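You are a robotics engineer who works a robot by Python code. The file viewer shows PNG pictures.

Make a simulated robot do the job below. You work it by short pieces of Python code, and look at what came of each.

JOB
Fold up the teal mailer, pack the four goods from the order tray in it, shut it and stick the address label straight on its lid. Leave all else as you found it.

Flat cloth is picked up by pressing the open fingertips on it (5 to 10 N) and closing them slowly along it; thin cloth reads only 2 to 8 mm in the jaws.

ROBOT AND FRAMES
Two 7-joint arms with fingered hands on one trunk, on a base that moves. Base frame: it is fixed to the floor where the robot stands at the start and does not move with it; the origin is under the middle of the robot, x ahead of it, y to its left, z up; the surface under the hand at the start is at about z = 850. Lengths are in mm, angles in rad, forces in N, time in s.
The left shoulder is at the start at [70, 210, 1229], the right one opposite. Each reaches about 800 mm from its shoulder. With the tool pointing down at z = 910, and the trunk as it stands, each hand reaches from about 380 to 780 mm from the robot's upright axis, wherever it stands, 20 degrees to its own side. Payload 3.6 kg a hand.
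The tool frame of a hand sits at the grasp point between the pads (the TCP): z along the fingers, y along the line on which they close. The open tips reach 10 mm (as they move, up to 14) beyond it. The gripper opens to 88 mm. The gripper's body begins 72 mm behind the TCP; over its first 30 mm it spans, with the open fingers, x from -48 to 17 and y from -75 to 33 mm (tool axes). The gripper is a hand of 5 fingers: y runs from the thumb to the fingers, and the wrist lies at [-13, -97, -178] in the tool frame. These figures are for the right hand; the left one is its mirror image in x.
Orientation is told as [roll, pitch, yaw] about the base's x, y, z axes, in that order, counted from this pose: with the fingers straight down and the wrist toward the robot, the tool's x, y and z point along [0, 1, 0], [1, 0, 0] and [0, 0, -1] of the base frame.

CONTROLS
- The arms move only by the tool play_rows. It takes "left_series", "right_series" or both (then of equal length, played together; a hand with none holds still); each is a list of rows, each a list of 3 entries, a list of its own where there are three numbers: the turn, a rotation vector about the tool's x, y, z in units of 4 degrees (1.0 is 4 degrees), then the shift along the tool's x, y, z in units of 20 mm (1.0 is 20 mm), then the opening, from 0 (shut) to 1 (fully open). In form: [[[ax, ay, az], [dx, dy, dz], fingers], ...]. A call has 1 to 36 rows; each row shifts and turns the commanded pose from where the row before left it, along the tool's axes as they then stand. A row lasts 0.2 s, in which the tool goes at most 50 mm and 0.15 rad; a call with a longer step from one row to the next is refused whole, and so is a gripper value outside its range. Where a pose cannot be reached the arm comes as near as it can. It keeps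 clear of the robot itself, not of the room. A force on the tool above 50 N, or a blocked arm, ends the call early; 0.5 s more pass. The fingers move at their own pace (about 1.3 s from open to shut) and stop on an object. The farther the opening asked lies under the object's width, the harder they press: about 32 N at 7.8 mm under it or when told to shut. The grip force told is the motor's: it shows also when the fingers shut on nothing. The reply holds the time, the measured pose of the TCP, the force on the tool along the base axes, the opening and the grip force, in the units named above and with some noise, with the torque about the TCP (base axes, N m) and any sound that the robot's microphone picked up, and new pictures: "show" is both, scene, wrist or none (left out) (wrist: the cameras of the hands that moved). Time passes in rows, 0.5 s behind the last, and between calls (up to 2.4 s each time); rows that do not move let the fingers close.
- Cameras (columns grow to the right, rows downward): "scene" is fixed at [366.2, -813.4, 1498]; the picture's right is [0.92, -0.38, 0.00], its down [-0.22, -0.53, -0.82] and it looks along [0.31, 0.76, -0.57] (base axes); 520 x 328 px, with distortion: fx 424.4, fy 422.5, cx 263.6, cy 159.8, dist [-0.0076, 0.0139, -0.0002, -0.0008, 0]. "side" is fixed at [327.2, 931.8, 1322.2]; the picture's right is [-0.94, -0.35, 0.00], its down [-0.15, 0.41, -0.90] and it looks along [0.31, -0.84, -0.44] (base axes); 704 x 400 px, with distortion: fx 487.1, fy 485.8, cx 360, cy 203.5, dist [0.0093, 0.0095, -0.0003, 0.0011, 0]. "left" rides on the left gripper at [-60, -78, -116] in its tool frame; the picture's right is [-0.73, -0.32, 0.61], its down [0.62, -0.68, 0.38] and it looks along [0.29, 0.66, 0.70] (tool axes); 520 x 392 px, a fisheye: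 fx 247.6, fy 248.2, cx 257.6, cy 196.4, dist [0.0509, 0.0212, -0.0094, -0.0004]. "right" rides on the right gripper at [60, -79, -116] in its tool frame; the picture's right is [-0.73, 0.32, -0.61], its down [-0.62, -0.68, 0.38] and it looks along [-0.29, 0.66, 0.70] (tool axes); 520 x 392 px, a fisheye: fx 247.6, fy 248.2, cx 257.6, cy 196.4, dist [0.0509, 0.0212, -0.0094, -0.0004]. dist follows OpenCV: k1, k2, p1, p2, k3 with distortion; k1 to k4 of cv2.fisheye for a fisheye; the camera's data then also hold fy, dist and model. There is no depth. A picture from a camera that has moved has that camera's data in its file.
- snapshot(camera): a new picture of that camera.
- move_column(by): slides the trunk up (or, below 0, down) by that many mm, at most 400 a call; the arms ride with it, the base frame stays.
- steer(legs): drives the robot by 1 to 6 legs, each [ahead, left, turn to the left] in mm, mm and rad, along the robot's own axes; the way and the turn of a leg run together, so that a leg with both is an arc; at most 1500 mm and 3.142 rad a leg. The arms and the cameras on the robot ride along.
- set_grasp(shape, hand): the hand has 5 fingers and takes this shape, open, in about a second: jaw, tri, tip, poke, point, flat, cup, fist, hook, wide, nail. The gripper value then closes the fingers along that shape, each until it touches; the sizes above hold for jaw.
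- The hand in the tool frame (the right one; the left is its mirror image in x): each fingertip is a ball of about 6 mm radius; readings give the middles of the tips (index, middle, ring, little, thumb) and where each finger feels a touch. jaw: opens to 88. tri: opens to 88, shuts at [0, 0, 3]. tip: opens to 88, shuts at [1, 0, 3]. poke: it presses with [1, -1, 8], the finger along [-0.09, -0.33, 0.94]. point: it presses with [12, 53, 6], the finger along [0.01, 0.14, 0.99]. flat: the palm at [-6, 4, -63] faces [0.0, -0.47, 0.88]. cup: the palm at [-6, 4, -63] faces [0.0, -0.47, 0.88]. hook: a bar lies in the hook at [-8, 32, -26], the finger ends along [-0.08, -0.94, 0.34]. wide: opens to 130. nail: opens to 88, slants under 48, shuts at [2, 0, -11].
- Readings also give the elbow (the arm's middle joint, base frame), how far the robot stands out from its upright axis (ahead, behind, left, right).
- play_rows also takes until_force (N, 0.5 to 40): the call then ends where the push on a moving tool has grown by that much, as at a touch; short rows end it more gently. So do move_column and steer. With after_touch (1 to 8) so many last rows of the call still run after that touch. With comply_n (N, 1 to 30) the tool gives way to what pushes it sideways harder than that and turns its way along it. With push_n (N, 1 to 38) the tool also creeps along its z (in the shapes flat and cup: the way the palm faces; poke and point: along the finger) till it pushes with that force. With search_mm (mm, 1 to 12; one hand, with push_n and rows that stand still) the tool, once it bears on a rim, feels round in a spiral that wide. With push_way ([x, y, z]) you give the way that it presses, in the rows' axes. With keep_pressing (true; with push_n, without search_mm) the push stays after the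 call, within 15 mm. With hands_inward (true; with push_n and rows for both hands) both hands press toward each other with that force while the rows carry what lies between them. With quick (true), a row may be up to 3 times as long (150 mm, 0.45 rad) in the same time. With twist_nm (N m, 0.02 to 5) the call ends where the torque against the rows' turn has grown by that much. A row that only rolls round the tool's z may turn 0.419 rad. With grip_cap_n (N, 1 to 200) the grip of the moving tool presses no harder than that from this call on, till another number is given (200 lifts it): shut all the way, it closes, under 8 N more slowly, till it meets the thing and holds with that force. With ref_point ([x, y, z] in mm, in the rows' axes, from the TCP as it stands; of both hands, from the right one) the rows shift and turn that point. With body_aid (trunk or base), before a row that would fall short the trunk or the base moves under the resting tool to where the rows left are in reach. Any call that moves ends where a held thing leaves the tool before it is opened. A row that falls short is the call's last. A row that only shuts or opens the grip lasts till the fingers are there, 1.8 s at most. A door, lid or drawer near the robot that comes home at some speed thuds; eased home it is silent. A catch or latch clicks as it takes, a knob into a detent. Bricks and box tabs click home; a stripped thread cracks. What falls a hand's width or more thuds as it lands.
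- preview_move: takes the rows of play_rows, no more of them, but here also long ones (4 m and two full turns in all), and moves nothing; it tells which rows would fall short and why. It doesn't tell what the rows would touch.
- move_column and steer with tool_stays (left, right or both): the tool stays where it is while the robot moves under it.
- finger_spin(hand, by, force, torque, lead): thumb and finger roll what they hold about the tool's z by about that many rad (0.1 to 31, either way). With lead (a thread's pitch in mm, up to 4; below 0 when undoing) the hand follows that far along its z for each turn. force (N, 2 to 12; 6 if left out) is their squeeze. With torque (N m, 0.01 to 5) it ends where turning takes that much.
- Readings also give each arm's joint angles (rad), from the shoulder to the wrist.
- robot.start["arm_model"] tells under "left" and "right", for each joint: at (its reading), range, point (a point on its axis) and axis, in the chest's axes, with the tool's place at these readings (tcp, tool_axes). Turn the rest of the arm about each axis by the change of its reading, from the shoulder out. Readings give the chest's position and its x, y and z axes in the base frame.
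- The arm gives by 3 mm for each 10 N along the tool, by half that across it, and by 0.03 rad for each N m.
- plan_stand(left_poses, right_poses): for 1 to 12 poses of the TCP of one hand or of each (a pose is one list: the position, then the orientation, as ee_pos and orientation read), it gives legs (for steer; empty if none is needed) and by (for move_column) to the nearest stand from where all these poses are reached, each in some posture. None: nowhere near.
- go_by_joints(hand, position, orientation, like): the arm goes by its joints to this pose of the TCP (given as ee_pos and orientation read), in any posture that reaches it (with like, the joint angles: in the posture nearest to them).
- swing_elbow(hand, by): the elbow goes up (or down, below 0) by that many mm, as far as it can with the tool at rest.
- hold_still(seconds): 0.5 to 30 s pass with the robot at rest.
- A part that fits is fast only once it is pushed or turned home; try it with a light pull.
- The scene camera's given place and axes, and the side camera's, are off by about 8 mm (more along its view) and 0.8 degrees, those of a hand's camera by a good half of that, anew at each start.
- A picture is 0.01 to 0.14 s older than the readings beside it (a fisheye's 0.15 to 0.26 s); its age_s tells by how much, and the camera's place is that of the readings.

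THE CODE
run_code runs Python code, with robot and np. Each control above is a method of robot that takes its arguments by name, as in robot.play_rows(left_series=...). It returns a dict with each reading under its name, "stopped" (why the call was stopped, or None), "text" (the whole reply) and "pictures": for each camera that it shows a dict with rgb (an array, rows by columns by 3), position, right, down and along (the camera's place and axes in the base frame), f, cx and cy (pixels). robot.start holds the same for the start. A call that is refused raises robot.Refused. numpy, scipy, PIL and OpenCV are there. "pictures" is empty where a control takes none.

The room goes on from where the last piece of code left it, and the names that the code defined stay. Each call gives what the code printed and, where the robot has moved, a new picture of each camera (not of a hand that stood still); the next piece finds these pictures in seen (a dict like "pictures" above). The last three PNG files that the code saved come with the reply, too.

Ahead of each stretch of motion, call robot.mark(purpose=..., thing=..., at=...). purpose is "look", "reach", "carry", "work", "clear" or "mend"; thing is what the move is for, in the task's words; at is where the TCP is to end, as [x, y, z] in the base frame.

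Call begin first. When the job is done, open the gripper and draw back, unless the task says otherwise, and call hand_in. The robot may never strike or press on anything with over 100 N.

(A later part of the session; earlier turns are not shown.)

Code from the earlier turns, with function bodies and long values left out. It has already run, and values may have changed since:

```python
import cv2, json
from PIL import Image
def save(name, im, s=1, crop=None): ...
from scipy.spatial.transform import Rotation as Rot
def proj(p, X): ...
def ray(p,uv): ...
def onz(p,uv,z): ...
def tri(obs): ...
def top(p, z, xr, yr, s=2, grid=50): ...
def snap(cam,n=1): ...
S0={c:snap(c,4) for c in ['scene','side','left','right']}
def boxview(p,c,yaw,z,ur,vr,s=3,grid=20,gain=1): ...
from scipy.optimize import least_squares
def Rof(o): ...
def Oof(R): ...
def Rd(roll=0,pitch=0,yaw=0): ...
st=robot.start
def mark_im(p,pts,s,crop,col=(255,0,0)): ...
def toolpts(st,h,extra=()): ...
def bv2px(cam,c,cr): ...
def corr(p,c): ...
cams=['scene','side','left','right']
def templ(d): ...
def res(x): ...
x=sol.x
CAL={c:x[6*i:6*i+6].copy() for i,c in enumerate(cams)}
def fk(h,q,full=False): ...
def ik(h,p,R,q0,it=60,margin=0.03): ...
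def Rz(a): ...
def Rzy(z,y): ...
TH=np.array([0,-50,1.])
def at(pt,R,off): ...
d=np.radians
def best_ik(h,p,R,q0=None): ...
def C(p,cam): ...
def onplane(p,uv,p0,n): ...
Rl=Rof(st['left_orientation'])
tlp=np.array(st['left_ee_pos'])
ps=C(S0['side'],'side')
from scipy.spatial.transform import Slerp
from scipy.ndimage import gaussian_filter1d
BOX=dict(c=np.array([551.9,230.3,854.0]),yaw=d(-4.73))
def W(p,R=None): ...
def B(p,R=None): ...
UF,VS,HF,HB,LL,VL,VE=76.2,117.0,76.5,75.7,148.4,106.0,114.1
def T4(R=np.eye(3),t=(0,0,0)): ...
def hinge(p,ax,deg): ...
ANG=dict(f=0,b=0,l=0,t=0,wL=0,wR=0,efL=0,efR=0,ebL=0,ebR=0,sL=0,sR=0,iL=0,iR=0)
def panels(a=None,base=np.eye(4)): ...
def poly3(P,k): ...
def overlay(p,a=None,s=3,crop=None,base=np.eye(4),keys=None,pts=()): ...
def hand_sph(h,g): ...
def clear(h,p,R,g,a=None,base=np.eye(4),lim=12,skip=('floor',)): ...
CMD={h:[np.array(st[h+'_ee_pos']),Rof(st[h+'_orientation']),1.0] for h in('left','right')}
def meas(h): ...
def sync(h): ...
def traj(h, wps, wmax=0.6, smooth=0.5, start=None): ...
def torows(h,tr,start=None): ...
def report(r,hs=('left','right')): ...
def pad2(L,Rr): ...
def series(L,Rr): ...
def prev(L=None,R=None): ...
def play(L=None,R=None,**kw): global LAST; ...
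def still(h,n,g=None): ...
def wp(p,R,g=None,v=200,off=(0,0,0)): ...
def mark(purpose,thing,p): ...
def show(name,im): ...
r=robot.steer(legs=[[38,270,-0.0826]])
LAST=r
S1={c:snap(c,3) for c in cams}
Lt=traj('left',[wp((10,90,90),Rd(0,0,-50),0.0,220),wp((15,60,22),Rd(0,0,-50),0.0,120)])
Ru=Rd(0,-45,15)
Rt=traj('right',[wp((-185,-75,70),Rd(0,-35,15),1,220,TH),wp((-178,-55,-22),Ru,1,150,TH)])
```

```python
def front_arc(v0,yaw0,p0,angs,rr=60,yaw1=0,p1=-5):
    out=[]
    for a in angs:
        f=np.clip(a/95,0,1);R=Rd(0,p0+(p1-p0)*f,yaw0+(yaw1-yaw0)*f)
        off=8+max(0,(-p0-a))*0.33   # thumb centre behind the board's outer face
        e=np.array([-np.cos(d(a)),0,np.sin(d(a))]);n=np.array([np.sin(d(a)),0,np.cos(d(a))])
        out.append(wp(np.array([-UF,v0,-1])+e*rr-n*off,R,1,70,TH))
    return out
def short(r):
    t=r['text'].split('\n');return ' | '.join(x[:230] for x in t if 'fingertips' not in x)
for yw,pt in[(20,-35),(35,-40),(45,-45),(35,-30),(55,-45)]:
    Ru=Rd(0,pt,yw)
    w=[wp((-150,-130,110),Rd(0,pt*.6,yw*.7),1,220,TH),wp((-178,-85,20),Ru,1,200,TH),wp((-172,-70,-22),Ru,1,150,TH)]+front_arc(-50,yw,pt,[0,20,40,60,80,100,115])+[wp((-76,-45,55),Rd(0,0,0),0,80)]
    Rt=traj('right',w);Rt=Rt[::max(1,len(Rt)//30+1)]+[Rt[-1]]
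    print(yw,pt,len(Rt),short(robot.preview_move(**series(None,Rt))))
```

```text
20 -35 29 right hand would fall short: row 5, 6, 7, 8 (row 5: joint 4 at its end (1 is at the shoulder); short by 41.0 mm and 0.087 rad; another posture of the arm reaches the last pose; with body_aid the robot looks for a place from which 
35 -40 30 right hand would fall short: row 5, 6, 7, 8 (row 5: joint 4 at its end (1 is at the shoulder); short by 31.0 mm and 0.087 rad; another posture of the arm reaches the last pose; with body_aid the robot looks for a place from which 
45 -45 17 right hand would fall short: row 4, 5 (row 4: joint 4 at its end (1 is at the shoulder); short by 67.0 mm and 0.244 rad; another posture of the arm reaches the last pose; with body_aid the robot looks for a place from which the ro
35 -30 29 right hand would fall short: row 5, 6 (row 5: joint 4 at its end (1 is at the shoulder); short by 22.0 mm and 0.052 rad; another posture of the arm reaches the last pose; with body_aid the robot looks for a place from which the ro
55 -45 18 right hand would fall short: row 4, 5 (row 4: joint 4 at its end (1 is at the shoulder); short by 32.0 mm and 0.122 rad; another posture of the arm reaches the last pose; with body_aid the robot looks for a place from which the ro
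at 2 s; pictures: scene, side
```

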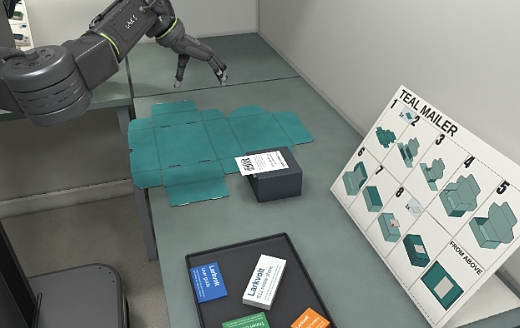

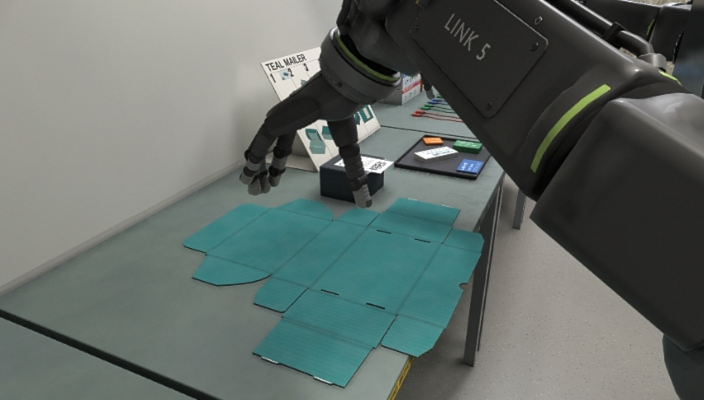

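```python
for yw,pt in[(20,-40),(30,-40)]:
    Ru=Rd(0,pt,yw)
    w0=[wp((-85,-125,75),Rd(0,pt*.6,yw*.7),1,220,TH),wp((-168,-85,28),Ru,1,200,TH),wp((-176,-70,-22),Ru,1,150,TH)]
    w=w0+front_arc(-50,yw,pt,[0,20,40,60,80,100,115])+[wp((-76,-45,55),Rd(0,0,0),0,80)]
    Rt=traj('right',w);Rt=Rt[::max(1,len(Rt)//36+1)]+[Rt[-1]]
    print(yw,pt,len(Rt),short(robot.preview_move(**series(None,Rt))))
for p,R,g in traj('right',w): print(B(p+R@TH).round(0),round(g,2),clear('right',*B(p,R),g,lim=15,skip=()))
```

```text
20 -40 30 right hand would fall short: row 20, 21, 22, 23, 24, 25, 26, 27, 28, 29 (row 20: the arm would meet the robot's body; short by 4.0 mm and 0.017 rad; another posture of the arm reaches the last pose; with body_aid the robot looks f
30 -40 30 right hand would fall short: row 21, 22, 24, 25, 26, 27, 28, 29 (row 21: the arm would meet the robot's body; short by 14.0 mm and 0.07 rad; another posture of the arm reaches the last pose; with body_aid the robot looks for a pla
[ -23. -176.  239.] 1.0 {}
[ -38. -165.  202.] 1.0 {}
[ -54. -153.  162.] 1.0 {}
[ -68. -140.  123.] 1.0 {}
[ -83. -128.   85.] 1.0 {}
[-109. -114.   62.] 1.0 {}
[-139.  -99.   44.] 1.0 {}
[-166.  -85.   26.] 1.0 {}
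[-172.  -76.   -0.] 1.0 {'front': ('thumb', 12.5)}
[-172.  -69.  -20.] 1.0 {}
[-161.  -62.  -22.] 1.0 {'front': ('thumb', 6.0)}
[-148.  -56.  -22.] 1.0 {'front': ('thumb', -3.7)}
[-138.  -51.  -20.] 1.0 {'front': ('thumb', -5.9)}
[-137.  -50.   -6.] 1.0 {'front': ('thumb', -6.9)}
[-136.  -50.   10.] 1.0 {'front': ('thumb', 3.8)}
[-130.  -50.   24.] 1.0 {}
[-123.  -50.   36.] 1.0 {}
[-113.  -50.   46.] 1.0 {}
[-102.  -50.   53.] 1.0 {}
[-90. -50.  57.] 1.0 {}
[-77. -50.  59.] 1.0 {}
[-65. -50.  58.] 1.0 {}
[-66. -49.  57.] 0.9 {}
[-76. -49.  56.] 0.74 {}
[-87. -48.  56.] 0.57 {}
[-98. -47.  55.] 0.41 {}
[-109.  -46.   55.] 0.25 {}
[-120.  -45.   54.] 0.08 {}
[-126.  -45.   54.] 0.0 {}
at 2 s; pictures: scene, side
```

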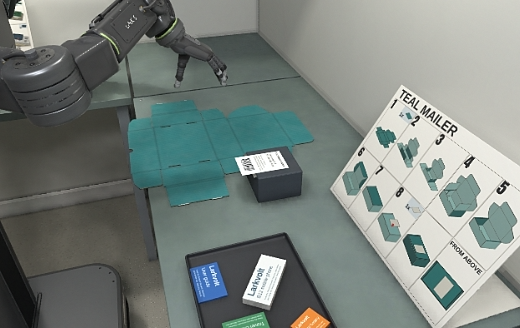

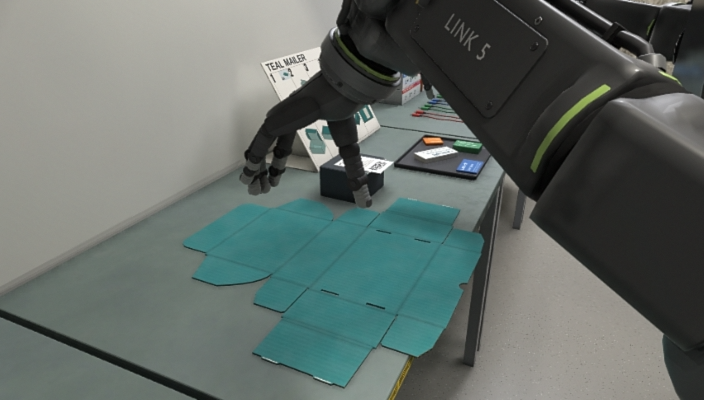

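```python
def front_arc(v0,Ra,Rb,angs,rr=58):
    out=[];sl=Slerp([0,1],Rot.from_matrix([Ra,Rb]))
    for a in angs:
        R=sl(np.clip((a-15)/95,0,1)).as_matrix()
        off=7.5+max(0,(45-a))*0.4
        e=np.array([-np.cos(d(a)),0,np.sin(d(a))]);n=np.array([np.sin(d(a)),0,np.cos(d(a))])
        out.append(wp(np.array([-UF,v0,-1])+e*rr-n*off,R,1,60,TH))
    return out
for yw,pt,ro in[(30,-70,20),(40,-70,25),(35,-65,25)]:
    Ru=Rd(0,pt,yw);Rb=Rd(ro,-20,10)
    w0=[wp((-85,-125,70),Rd(0,pt*.55,yw*.8),1,220,TH),wp((-166,-85,15),Rd(0,pt*.9,yw),1,200,TH),wp((-168,-72,-30),Ru,1,150,TH),wp((-136,-52,-33),Ru,1,100,TH)]
    w=w0+front_arc(-50,Ru,Rb,[0,20,40,60,80,100,115])+[wp((-76,-45,57),Rd(ro,0,0),0,80),wp((-76,-55,95),Rd(ro+12,0,0),0,80)]
    Rt=traj('right',w);Rt=Rt[::max(1,len(Rt)//36+1)]+[Rt[-1]]
    print(yw,pt,len(Rt),short(robot.preview_move(**series(None,Rt))))
for p,R,g in traj('right',w): print(B(p+R@TH).round(0),round(g,2),clear('right',*B(p,R),g,lim=15,skip=()))
```

```text
30 -70 20 every row is in reach
40 -70 20 every row is in reach
35 -65 19 every row is in reach
[ -21. -178.  245.] 1.0 {}
[ -33. -171.  217.] 1.0 {}
[ -44. -162.  188.] 1.0 {}
[ -55. -154.  159.] 1.0 {}
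[ -65. -145.  130.] 1.0 {}
[ -75. -136.  101.] 1.0 {}
[ -86. -126.   74.] 1.0 {}
[-107. -115.   55.] 1.0 {}
[-130. -104.   39.] 1.0 {}
[-152.  -92.   23.] 1.0 {}
[-165.  -81.    1.] 1.0 {'front': ('thumb', 5.7)}
[-166.  -72.  -26.] 1.0 {}
[-152.  -62.  -31.] 1.0 {'front': ('thumb', 10.7)}
[-137.  -53.  -31.] 1.0 {'front': ('thumb', -0.5)}
[-135.  -50.  -21.] 1.0 {'front': ('thumb', -8.4)}
[-136.  -50.   -8.] 1.0 {'front': ('thumb', -7.8)}
[-136.  -50.    4.] 1.0 {'front': ('thumb', -2.5)}
[-132.  -50.   15.] 1.0 {'front': ('thumb', 8.6)}
[-128.  -50.   25.] 1.0 {}
[-122.  -50.   34.] 1.0 {}
[-114.  -50.   42.] 1.0 {}
[-106.  -50.   48.] 1.0 {}
[-97. -50.  53.] 1.0 {}
[-88. -50.  55.] 1.0 {}
[-78. -50.  57.] 1.0 {}
[-69. -50.  56.] 1.0 {}
[-61. -50.  55.] 1.0 {}
[-70. -49.  55.] 0.84 {}
[-82. -48.  55.] 0.67 {}
[-93. -47.  55.] 0.5 {}
[-104.  -47.   56.] 0.34 {}
[-115.  -46.   56.] 0.17 {}
[-125.  -45.   58.] 0.01 {}
[-126.  -48.   71.] 0.0 {}
[-126.  -52.   86.] 0.0 {}
[-126.  -54.   94.] 0.0 {}
at 2 s; pictures: scene, side
```

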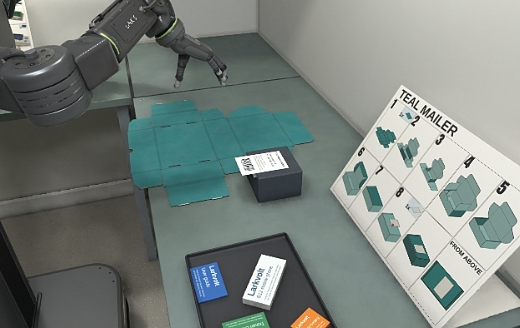

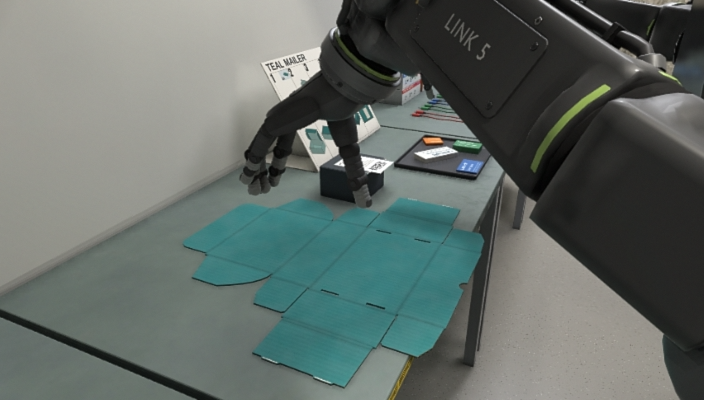

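```python
Ru=Rd(0,-70,30);RL=Rd(0,0,-60)
Rt=traj('right',[wp((-85,-125,70),Rd(0,-38,24),1,220,TH),wp((-172,-85,17),Rd(0,-63,30),1,200,TH),wp((-172,-72,-32),Ru,1,150,TH),wp((-140,-52,-35),Ru,1,100,TH)])
Lt=traj('left',[wp((10,105,90),Rd(0,0,-50),0.0,160),wp((15,75,17),RL,0.0,100)])
prev(Lt,Rt)
mark('reach','teal mailer: floor and front wall',Rt[-1][0])
r=play(Lt,Rt)
mark('work','teal mailer: hold the floor down',W((15,75,7)))
r=play(traj('left',[wp((15,75,2),RL,0,25)],smooth=0),until_force=5)
print(r['text'])
```

```text
preview 15 15 every row is in reach
left fingertips at the last pose, as now bent (base frame): [[588.0, 256.0, 870.0], [601.0, 261.0, 869.0], [613.0, 267.0, 872.0], [624.0, 275.0, 888.0], [550.0, 348.0, 871.0]]
right fingertips at the last pose, as now bent (base frame): [[436.0, 208.0, 912.0], [443.0, 195.0, 913.0], [447.0, 182.0, 914.0], [438.0, 163.0, 918.0], [407.0, 188.0, 820.0]]
t 6.8 stopped: None
  left B [12.8 72.9 16.4] [  0.1   0.3 -60.1] err [-2.2 -2.1 -0.6] 0.4 F [-0.   0.3  0.1] w 0.0 gf 32.2 q [ 0.88  0.67 -1.19  1.66  1.16 -0.91 -0.2 ]
  right B [-127.5  -45.9   11.2] [ -0.7 -70.2  30.7] err [-1.4 -1.9 -1.1] 0.3 F [0.1 0.7 0. ] w 87.9 gf 0.0 q [ 0.37  0.72 -1.61  1.78 -1.81 -1.17  2.29]
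  * left joints allow a turn about the tool's z of [1.396, -1.047]
  * right joints allow a turn about the tool's z of [3.142, -2.967]
t 8.3 stopped: stopped in row 3 (left hand): the force on the tool changed by as much as was asked; the commanded pose now lies on the row's line, as far along as the tool got
  left B [13.6 74.1  6. ] [  0.1   0.3 -60.1] err [-1.4 -0.9  4. ] 0.4 F [ 1.3 -0.2 -0.3] w 0.0 gf 32.0 q [ 0.87  0.66 -1.19  1.64  1.16 -0.89 -0.22]
  * left joints allow a turn about the tool's z of [1.396, -1.047]
  * stopped in row 3 (left hand) the force on the tool changed by as much as was asked; the commanded pose now lies on the row's line, as far along as the tool got
time_s: 8.3
left_ee_pos: [571.6, 303.0, 860.0]
left_orientation: [0.001, 0.006, -1.131]
left_force: [1.3, -0.3, -0.3]
left_ft_torque: [0.0, 0.0, 0.01]
left_grip_width: 0.0
left_grasp_force: 32.0
left_shape: jaw
left_fingertips: [[-5.5, -2.8, 0.7], [10.1, -1.9, 1.1], [23.5, 2.5, 0.4], [35.4, 3.6, -10.3], [1.6, 13.1, -4.5]]
left_joint angles: [0.869, 0.661, -1.187, 1.635, 1.157, -0.89, -0.216]
left_elbow: [351.0, 621.9, 1068.2]
right_ee_pos: [421.3, 195.2, 865.2]
right_orientation: [-0.012, -1.225, 0.453]
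right_force: [0.2, -0.8, -0.2]
right_ft_torque: [-0.01, 0.02, -0.03]
right_grip_width: 87.9
right_grasp_force: 0.1
right_shape: jaw
right_fingertips: [[4.6, 48.5, 1.9], [-8.7, 49.2, 3.8], [-22.6, 50.3, 0.1], [-36.1, 48.2, -15.6], [-0.4, -49.9, 1.6]]
right_joint angles: [0.368, 0.723, -1.609, 1.787, -1.815, -1.166, 2.293]
right_elbow: [174.4, -137.9, 995.1]
left joints allow a turn about the tool's z of: [1.396, -1.047]
trunk travel left (down, up): [-764.0, 176.0]
robot x, y, heading: [52.2, 265.4, -0.084]
stands out: [573.0, 267.0, 453.0, 456.0]
chest position: [51.5, 265.7, 1227.6]
chest axes: [[0.9966, -0.0818, -0.0022], [0.0818, 0.9966, 0.0], [0.0022, -0.0001, 1.0]]
stopped in row 3 (left hand): the force on the tool changed by as much as was asked; the commanded pose now lies on the row's line, as far along as the tool got
at 8 s; pictures: scene, right, left, side
```

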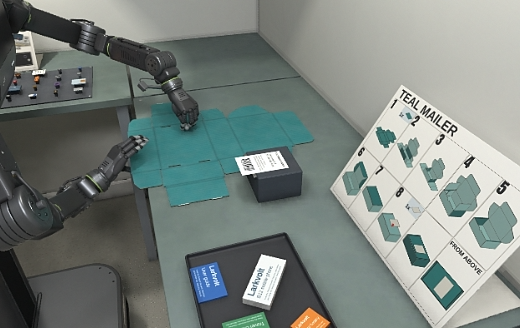

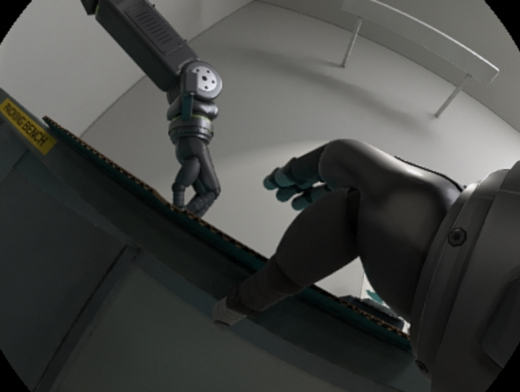

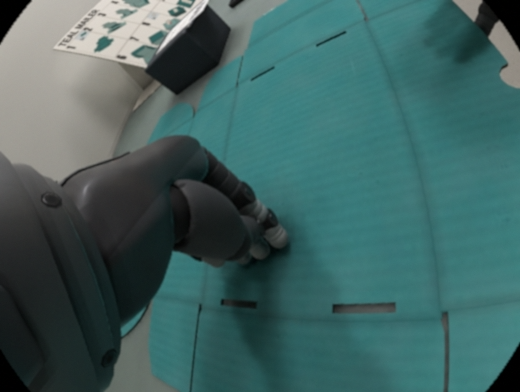

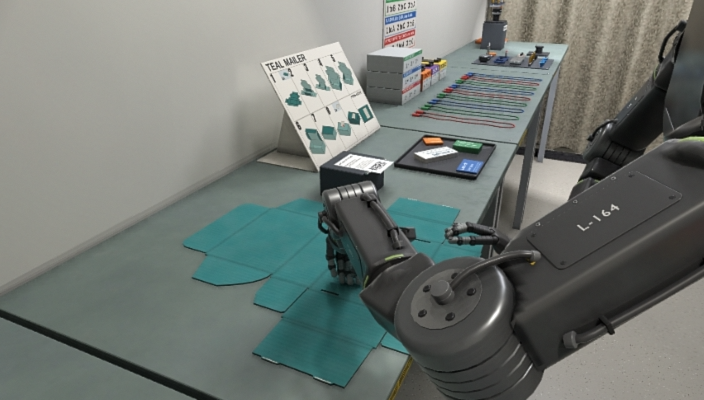

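```python
BOX['c'][2]=852.8
S2={c:snap(c,3) for c in cams}
save('a.png',S2['right']['rgb'],4,(20,40,340,360))
Rl_,=[meas('left')[1]];pl_=meas('left')[0]
show('b.png',mark_im(C(S2['scene'],'scene'),np.vstack([toolpts(LAST,'left',[(-60,-78,-116),(13,-97,-178)]),toolpts(LAST,'right',[(60,-78,-116),(-13,-97,-178)])]),6,(30,40,240,230)))
show('c.png',overlay(C(S2['left'],'left'),None,3,(150,0,520,392),pts=toolpts(LAST,'left')))
```

```text
at 9 s; pictures: a.png, b.png, c.png
```

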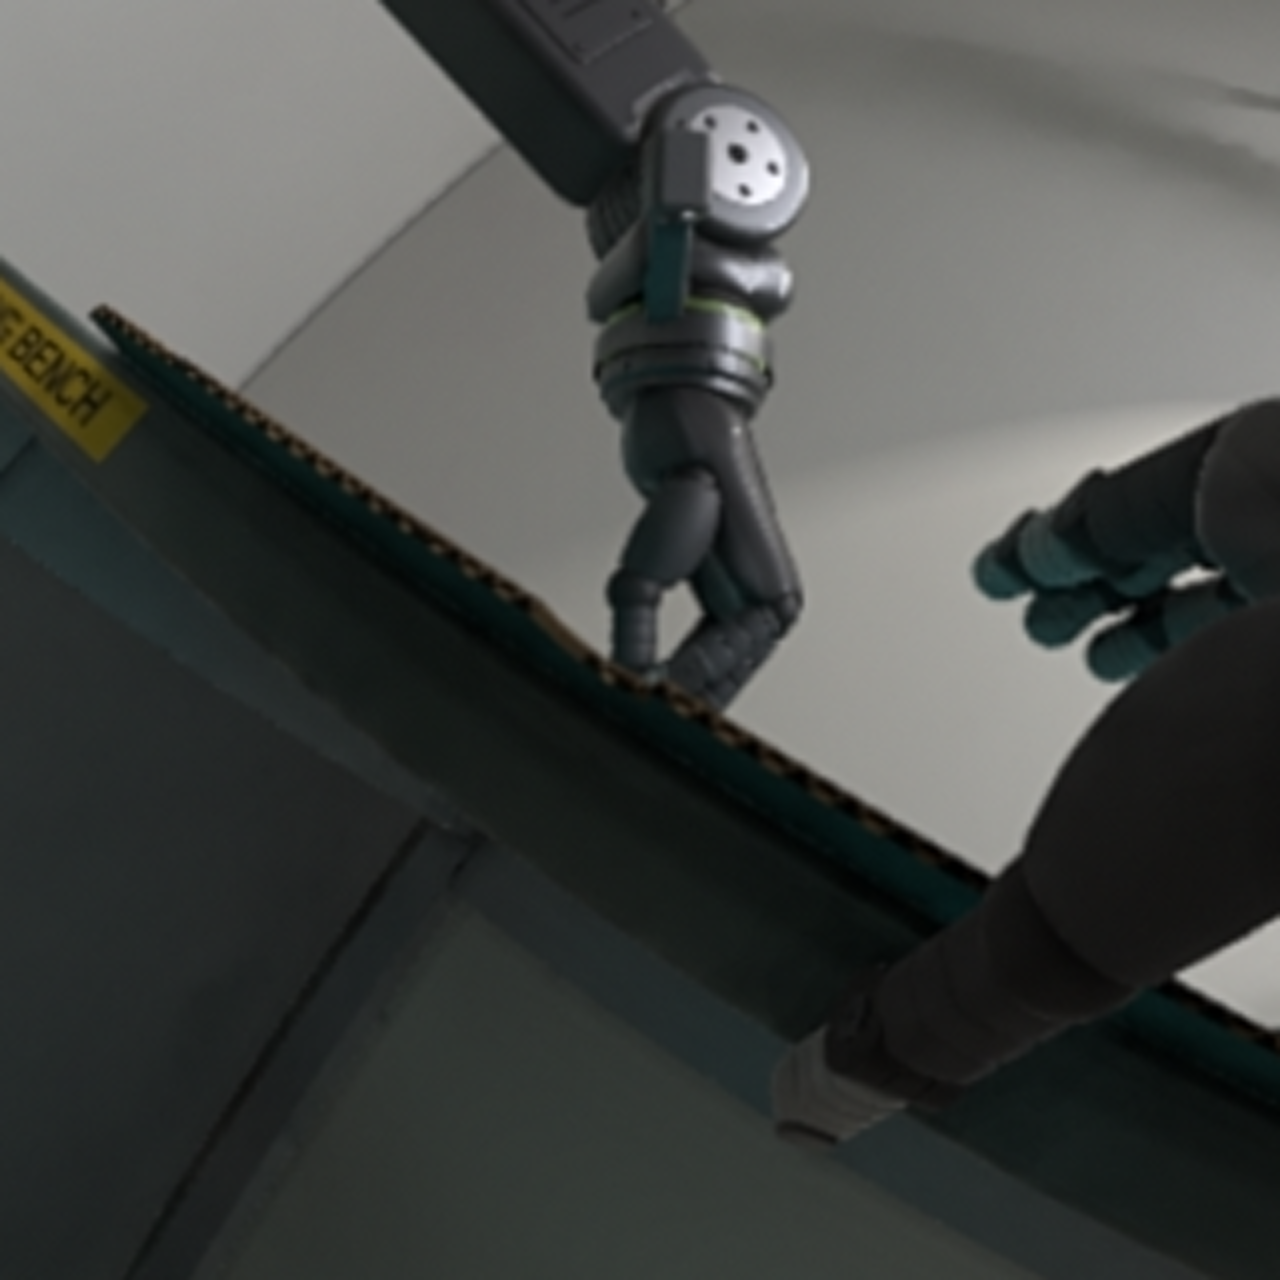

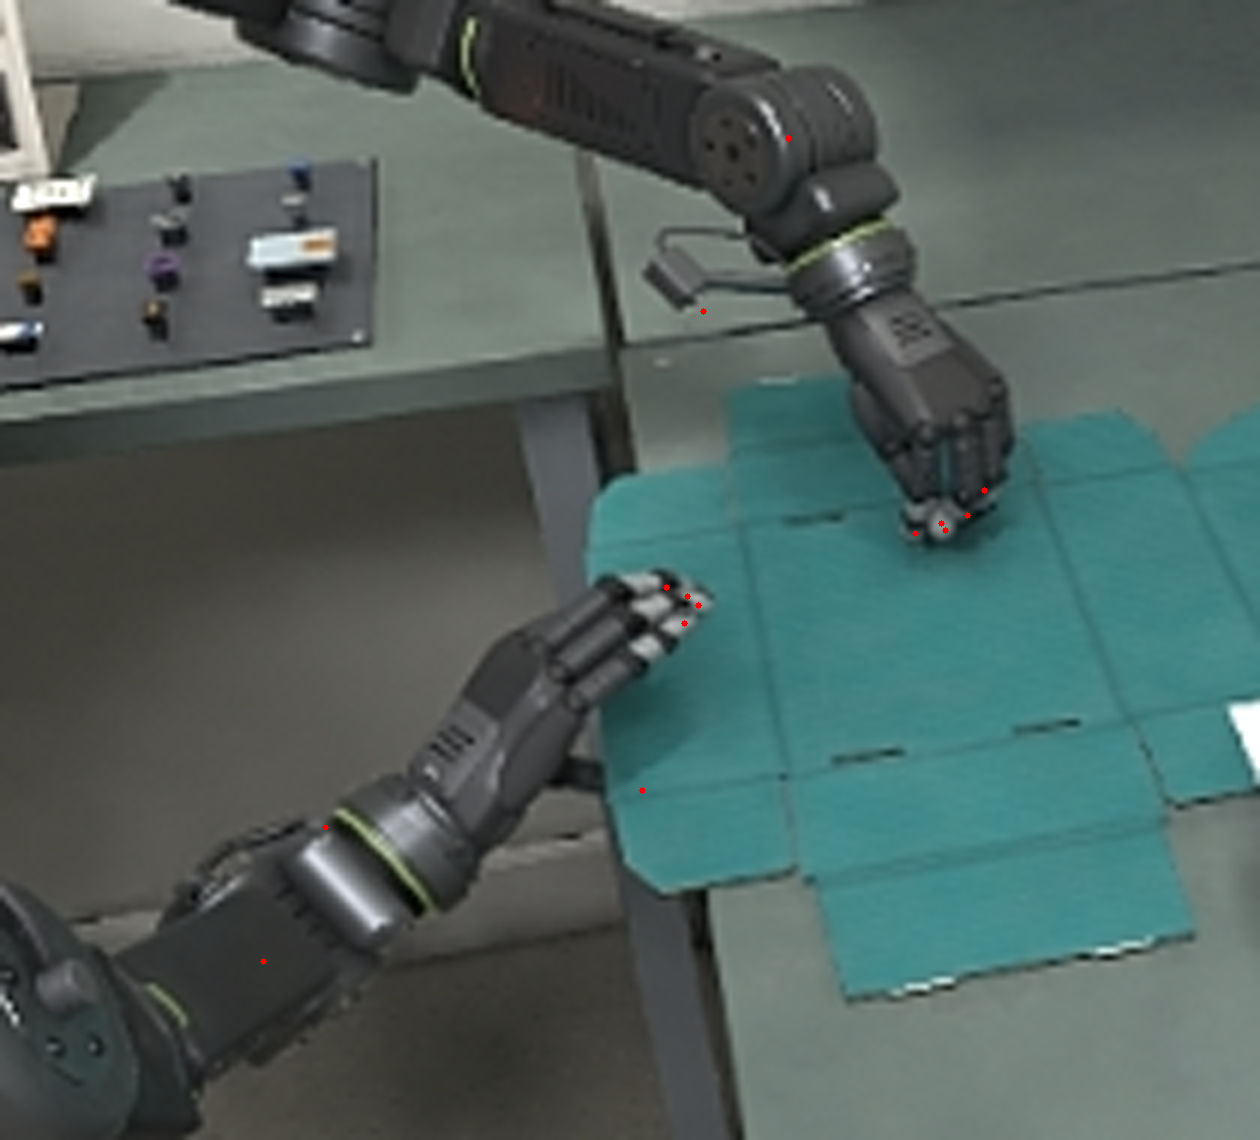

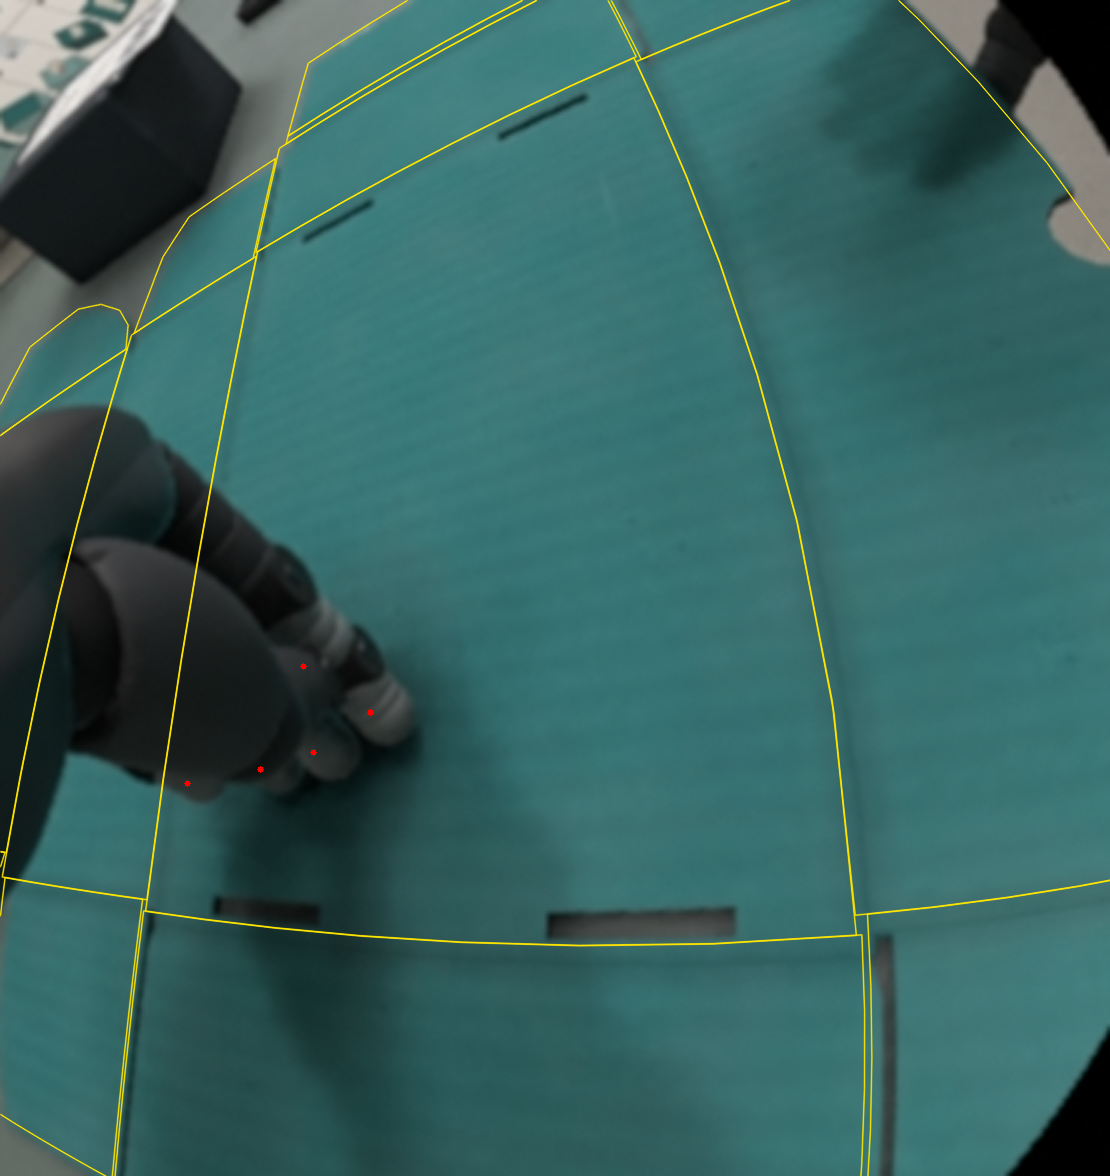

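```python
def snap(cam,n=2):
    ps=[robot.snapshot(camera=cam)['pictures'][cam] for i in range(n)]
    p=dict(ps[-1]); p['rgb']=np.mean([q['rgb'] for q in ps],0).round().astype(np.uint8)
    p['position']=np.mean([q['position'] for q in ps],0)
    A=Rot.from_matrix([np.stack([q['right'],q['down'],q['along']],1) for q in ps]).mean().as_matrix()
    p['right'],p['down'],p['along']=A.T
    return p
pp=[robot.snapshot(camera='left') for i in range(5)]
print(np.array([q['pictures']['left']['position'] for q in pp]), pp[0].keys())
z=lambda q,s,o:np.array(q)/s+o-.5
EX=[(S2['left'],'left',n,z(q,3,[150,0])) for n,q in dict(sLB=(267,911),sLF=(641,923),sRB=(338,222),sRF=(542,118)).items()]
EX+=[(S1['right'],'right',n,z(q,3,[0,40])) for n,q in dict(sRB=(330,627),sRF=(231,768)).items()]
EX+=[(S1['left'],'left',n,z(q,4,[300,10])) for n,q in dict(sLB=(537,591),sLF=(673,717),sRB=(842,294)).items()]
tl2=toolpts(LAST,'left');tl1=np.array([[516.2,556.7,1140.7]])+np.array(st['left_fingertips'])@Rof([-.001,.001,-.082]).T
FX=[(S2['left'],'left',tl2[0],z((386,713),3,[150,0])),(S2['left'],'left',tl2[1],z((330,751),3,[150,0])),(S2['scene'],'scene',tl2[4],z((941,526),6,[30,40])),(S1['side'],'side',tl1[4],z((772,443),4,[170,90]))]
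def res2(x):
    r=list(res(x[:51])[:-1]);bx,by,bz,bw=x[24:28];T=templ(x[28:39]);r.append((bz-852.8)/.7)
    for p,c,n,uv in EX:
        u,v=T[n];q=corr(p,x[6*cams.index(c):6*cams.index(c)+6]);r+=list((proj(q,[bx+u*np.cos(bw)-v*np.sin(bw),by+u*np.sin(bw)+v*np.cos(bw),bz-.5])[0]-uv)/.9)
    for p,c,X,uv in FX: r+=list((proj(corr(p,x[6*cams.index(c):6*cams.index(c)+6]),X)[0]-uv)/1.5)
    return np.array(r)
sol=least_squares(res2,x,x_scale='jac',loss='soft_l1');x=sol.x
CAL={c:x[6*i:6*i+6].copy() for i,c in enumerate(cams)}
for c in cams: print(c,CAL[c][:3],np.degrees(CAL[c][3:]))
print(x[24:27],np.degrees(x[27]),x[28:39]);print(x[39:].reshape(4,3));print(sol.fun[-26:])
```

```text
[[484.6 348.2 977.3]
 [484.6 348.2 977.3]
 [484.6 348.2 977.3]
 [484.6 348.2 977.3]
 [484.6 348.2 977.3]] dict_keys(['stopped', 'text', 'taken', 'pictures'])
scene [ 12.72  -0.25 -12.21] [ 0.48 -0.22 -0.39]
side [-2.64 -6.04  0.64] [ 0.16  0.01 -0.27]
left [-4.77  3.09  0.12] [-0.11 -0.04  0.28]
right [ 1.89  1.11 -0.9 ] [-0.04 -0.1   0.24]
[552.68 233.01 852.74] -4.831621812320116 [ 40.47 111.79 152.89 106.68 302.2  154.17 115.23  70.24 277.47  76.74 118.13]
[[631.19  -0.65 925.8 ]
 [624.13 -78.13 925.6 ]
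 [746.37 -12.29 926.39]
 [738.81 -89.71 926.51]]
[-0.26 -0.16 -0.29  0.15 -0.53 -0.1  -0.02 -0.29  0.2   1.76  0.19  1.28 -0.03  0.32  0.55  0.94  0.02  0.55  0.41 -0.67  0.2  -0.18  0.39  0.49
  0.14 -0.42]
at 9 s; pictures: none, as the robot has not moved
```

```python
BOX=dict(c=np.array([552.7,233.0,852.8]),yaw=d(-4.83))
UF,VS,HF,HB,LL,VL,VE=76.7,118.1,77.4,76.2,149.3,106.7,115.2
def panels(a=None,base=np.eye(4)):
    a={**ANG,**(a or {})};P={}
    P['floor']=(base,[(-UF,-VS),(UF,-VS),(UF,VS),(-UF,VS)])
    F=base@hinge((-UF,0,0),(0,1,0),a['f']);P['front']=(F,[(-UF,-VE),(-UF,VE),(-UF-HF,VE),(-UF-HF,-VE)])
    K=base@hinge((UF,0,0),(0,-1,0),a['b']);P['back']=(K,[(UF,-VE),(UF,VE),(UF+HB,VE),(UF+HB,-VE)])
    u1=UF+HB;u2=u1+LL
    L=K@hinge((u1,0,0),(0,-1,0),a['l']);P['lid']=(L,[(u1,-VL),(u1,VL),(u2,VL),(u2,-VL)])
    P['tuck']=(L@hinge((u2,0,0),(0,-1,0),a['t']),[(u2,-102),(u2,102),(u2+56,101),(u2+71,88),(u2+71,-88),(u2+56,-101)])
    for s,n in((1,'L'),(-1,'R')):
        P['w'+n]=(L@hinge((0,s*VL,0),(s,0,0),a['w'+n]),[(u1+1,s*VL),(u1+6,s*125),(u1+19,s*143),(u1+42,s*162),(u1+68,s*175),(u1+119,s*175),(u2-8,s*VL)])
        P['ef'+n]=(F@hinge((0,s*VE,0),(s,0,0),a['ef'+n]),[(-79,s*VE),(-79,s*187),(-135,s*187),(-147,s*165),(-151,s*VE)])
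        P['eb'+n]=(K@hinge((0,s*VE,0),(s,0,0),a['eb'+n]),[(79,s*VE),(79,s*187),(135,s*187),(147,s*165),(151,s*VE)])
        S=base@hinge((0,s*VS,0),(s,0,0),a['s'+n]);P['s'+n]=(S,[(-77.5,s*VS),(77.5,s*VS),(77.5,s*195.5),(-77.5,s*195.5)])
        S1=S@hinge((0,s*195.5,0),(s,0,0),a['i'+n]/2);P['st'+n]=(S1,[(-73.5,s*195.5),(73.5,s*195.5),(73.5,s*202.5),(-73.5,s*202.5)])
        P['i'+n]=(S1@hinge((0,s*202.5,0),(s,0,0),a['i'+n]/2),[(-73.5,s*202.5),(73.5,s*202.5),(70.2,s*277.5),(-70.2,s*277.5)])
    return P
_hs=hand_sph
def hand_sph(h,g):
    S,lab=_hs(h,g);s=1 if h=='right' else -1
    E=np.array([[62,-83,-121,13],[67,-94,-133,15],[40,-72,-126,8]],float);E[:,0]*=s
    return np.vstack([S,E]),lab+['cam']*3
st={**st,'left joints allow a turn about the tool\'s z of':0,'right joints allow a turn about the tool\'s z of':0}
sync('left');sync('right');CMD['left'][2]=0.0
r=play(still('left',3),push_n=8,keep_pressing=True);sync('left')
Rb=Rd(20,-20,10)
Rt=traj('right',front_arc(-52,Ru,Rb,[3,10,20,30,45,60,75,90,105,118]))
prev(None,Rt)
mark('work','teal mailer: fold the front wall up',Rt[-1][0])
r=play(None,Rt+[Rt[-1]]*2);report(r,['left'])
```

```text
t 9.3 stopped: None
  left B [12.9 70.3  7.3] [  0.1   0.1 -60. ] err [-0.  -1.   0.1] 0.2 F [0.9 1.  9.2] w 0.0 gf 32.2 q [ 0.87  0.66 -1.19  1.63  1.16 -0.89 -0.22]
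  * left_mean force [0.49, 0.32, 4.62]
  * left_still pressing with 8
  * right_mean force [0.03, -0.01, -0.02]
preview 0 15 every row is in reach
right fingertips at the last pose, as now bent (base frame): [[584.0, 199.0, 942.0], [588.0, 186.0, 937.0], [590.0, 172.0, 935.0], [586.0, 154.0, 944.0], [492.0, 185.0, 907.0]]
t 13.3 stopped: None
  right B [-10.5 -44.8  74.5] [ 20.2 -19.5  10.2] err [-0.4 -0.6  2.8] 0.5 F [-3.2  1.   1.3] w 81.3 gf 0.0 q [ 0.89  0.78 -1.42  2.09  0.07 -0.88  1.55]
  * left_mean force [0.69, -0.74, 7.15]
  * left_still pressing with 8
  * right_mean force [-3.91, 1.0, 1.66]
  * right_touch [None, None, None, None, [0.9, -44.8, 3.3]]
t 13.3 stopped: None
  left B [12.3 69.5  7.9] [  0.1   0.1 -60. ] err [-0.6 -0.9  0.6] 0.0 F [ 0.1 -0.3  7.5] w 0.0 gf 32.2 q [ 0.87  0.66 -1.19  1.63  1.16 -0.89 -0.22]
  * left_mean force [0.69, -0.74, 7.15]
  * left_still pressing with 8
  * right_mean force [-3.91, 1.0, 1.66]
  * right_touch [None, None, None, None, [0.9, -44.8, 3.3]]
at 13 s; pictures: scene, right, side
```

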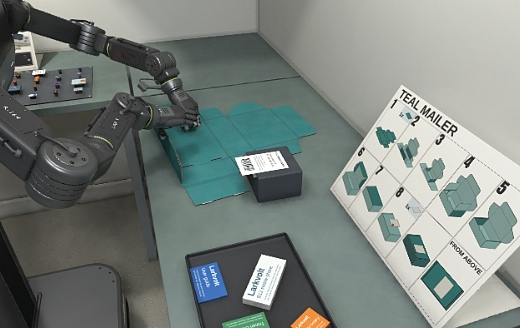

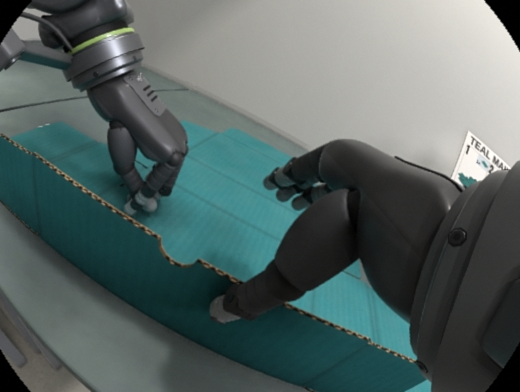

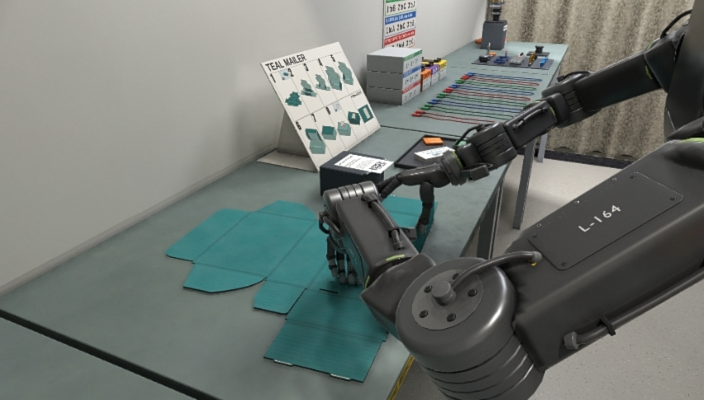

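```python
S={c:snap(c,3) for c in cams}
def tv(c,ur=(-180,400),vr=(-300,300),s=2,z=0,gain=1.5): return boxview(C(S[c],c),BOX['c'][:2],BOX['yaw'],BOX['c'][2]+z,ur,vr,s,20,gain)
show('a.png',tv('scene'));show('b.png',tv('side'));save('c.png',S['left']['rgb'],2.5)
```

```text
at 17 s; pictures: a.png, b.png, c.png
```

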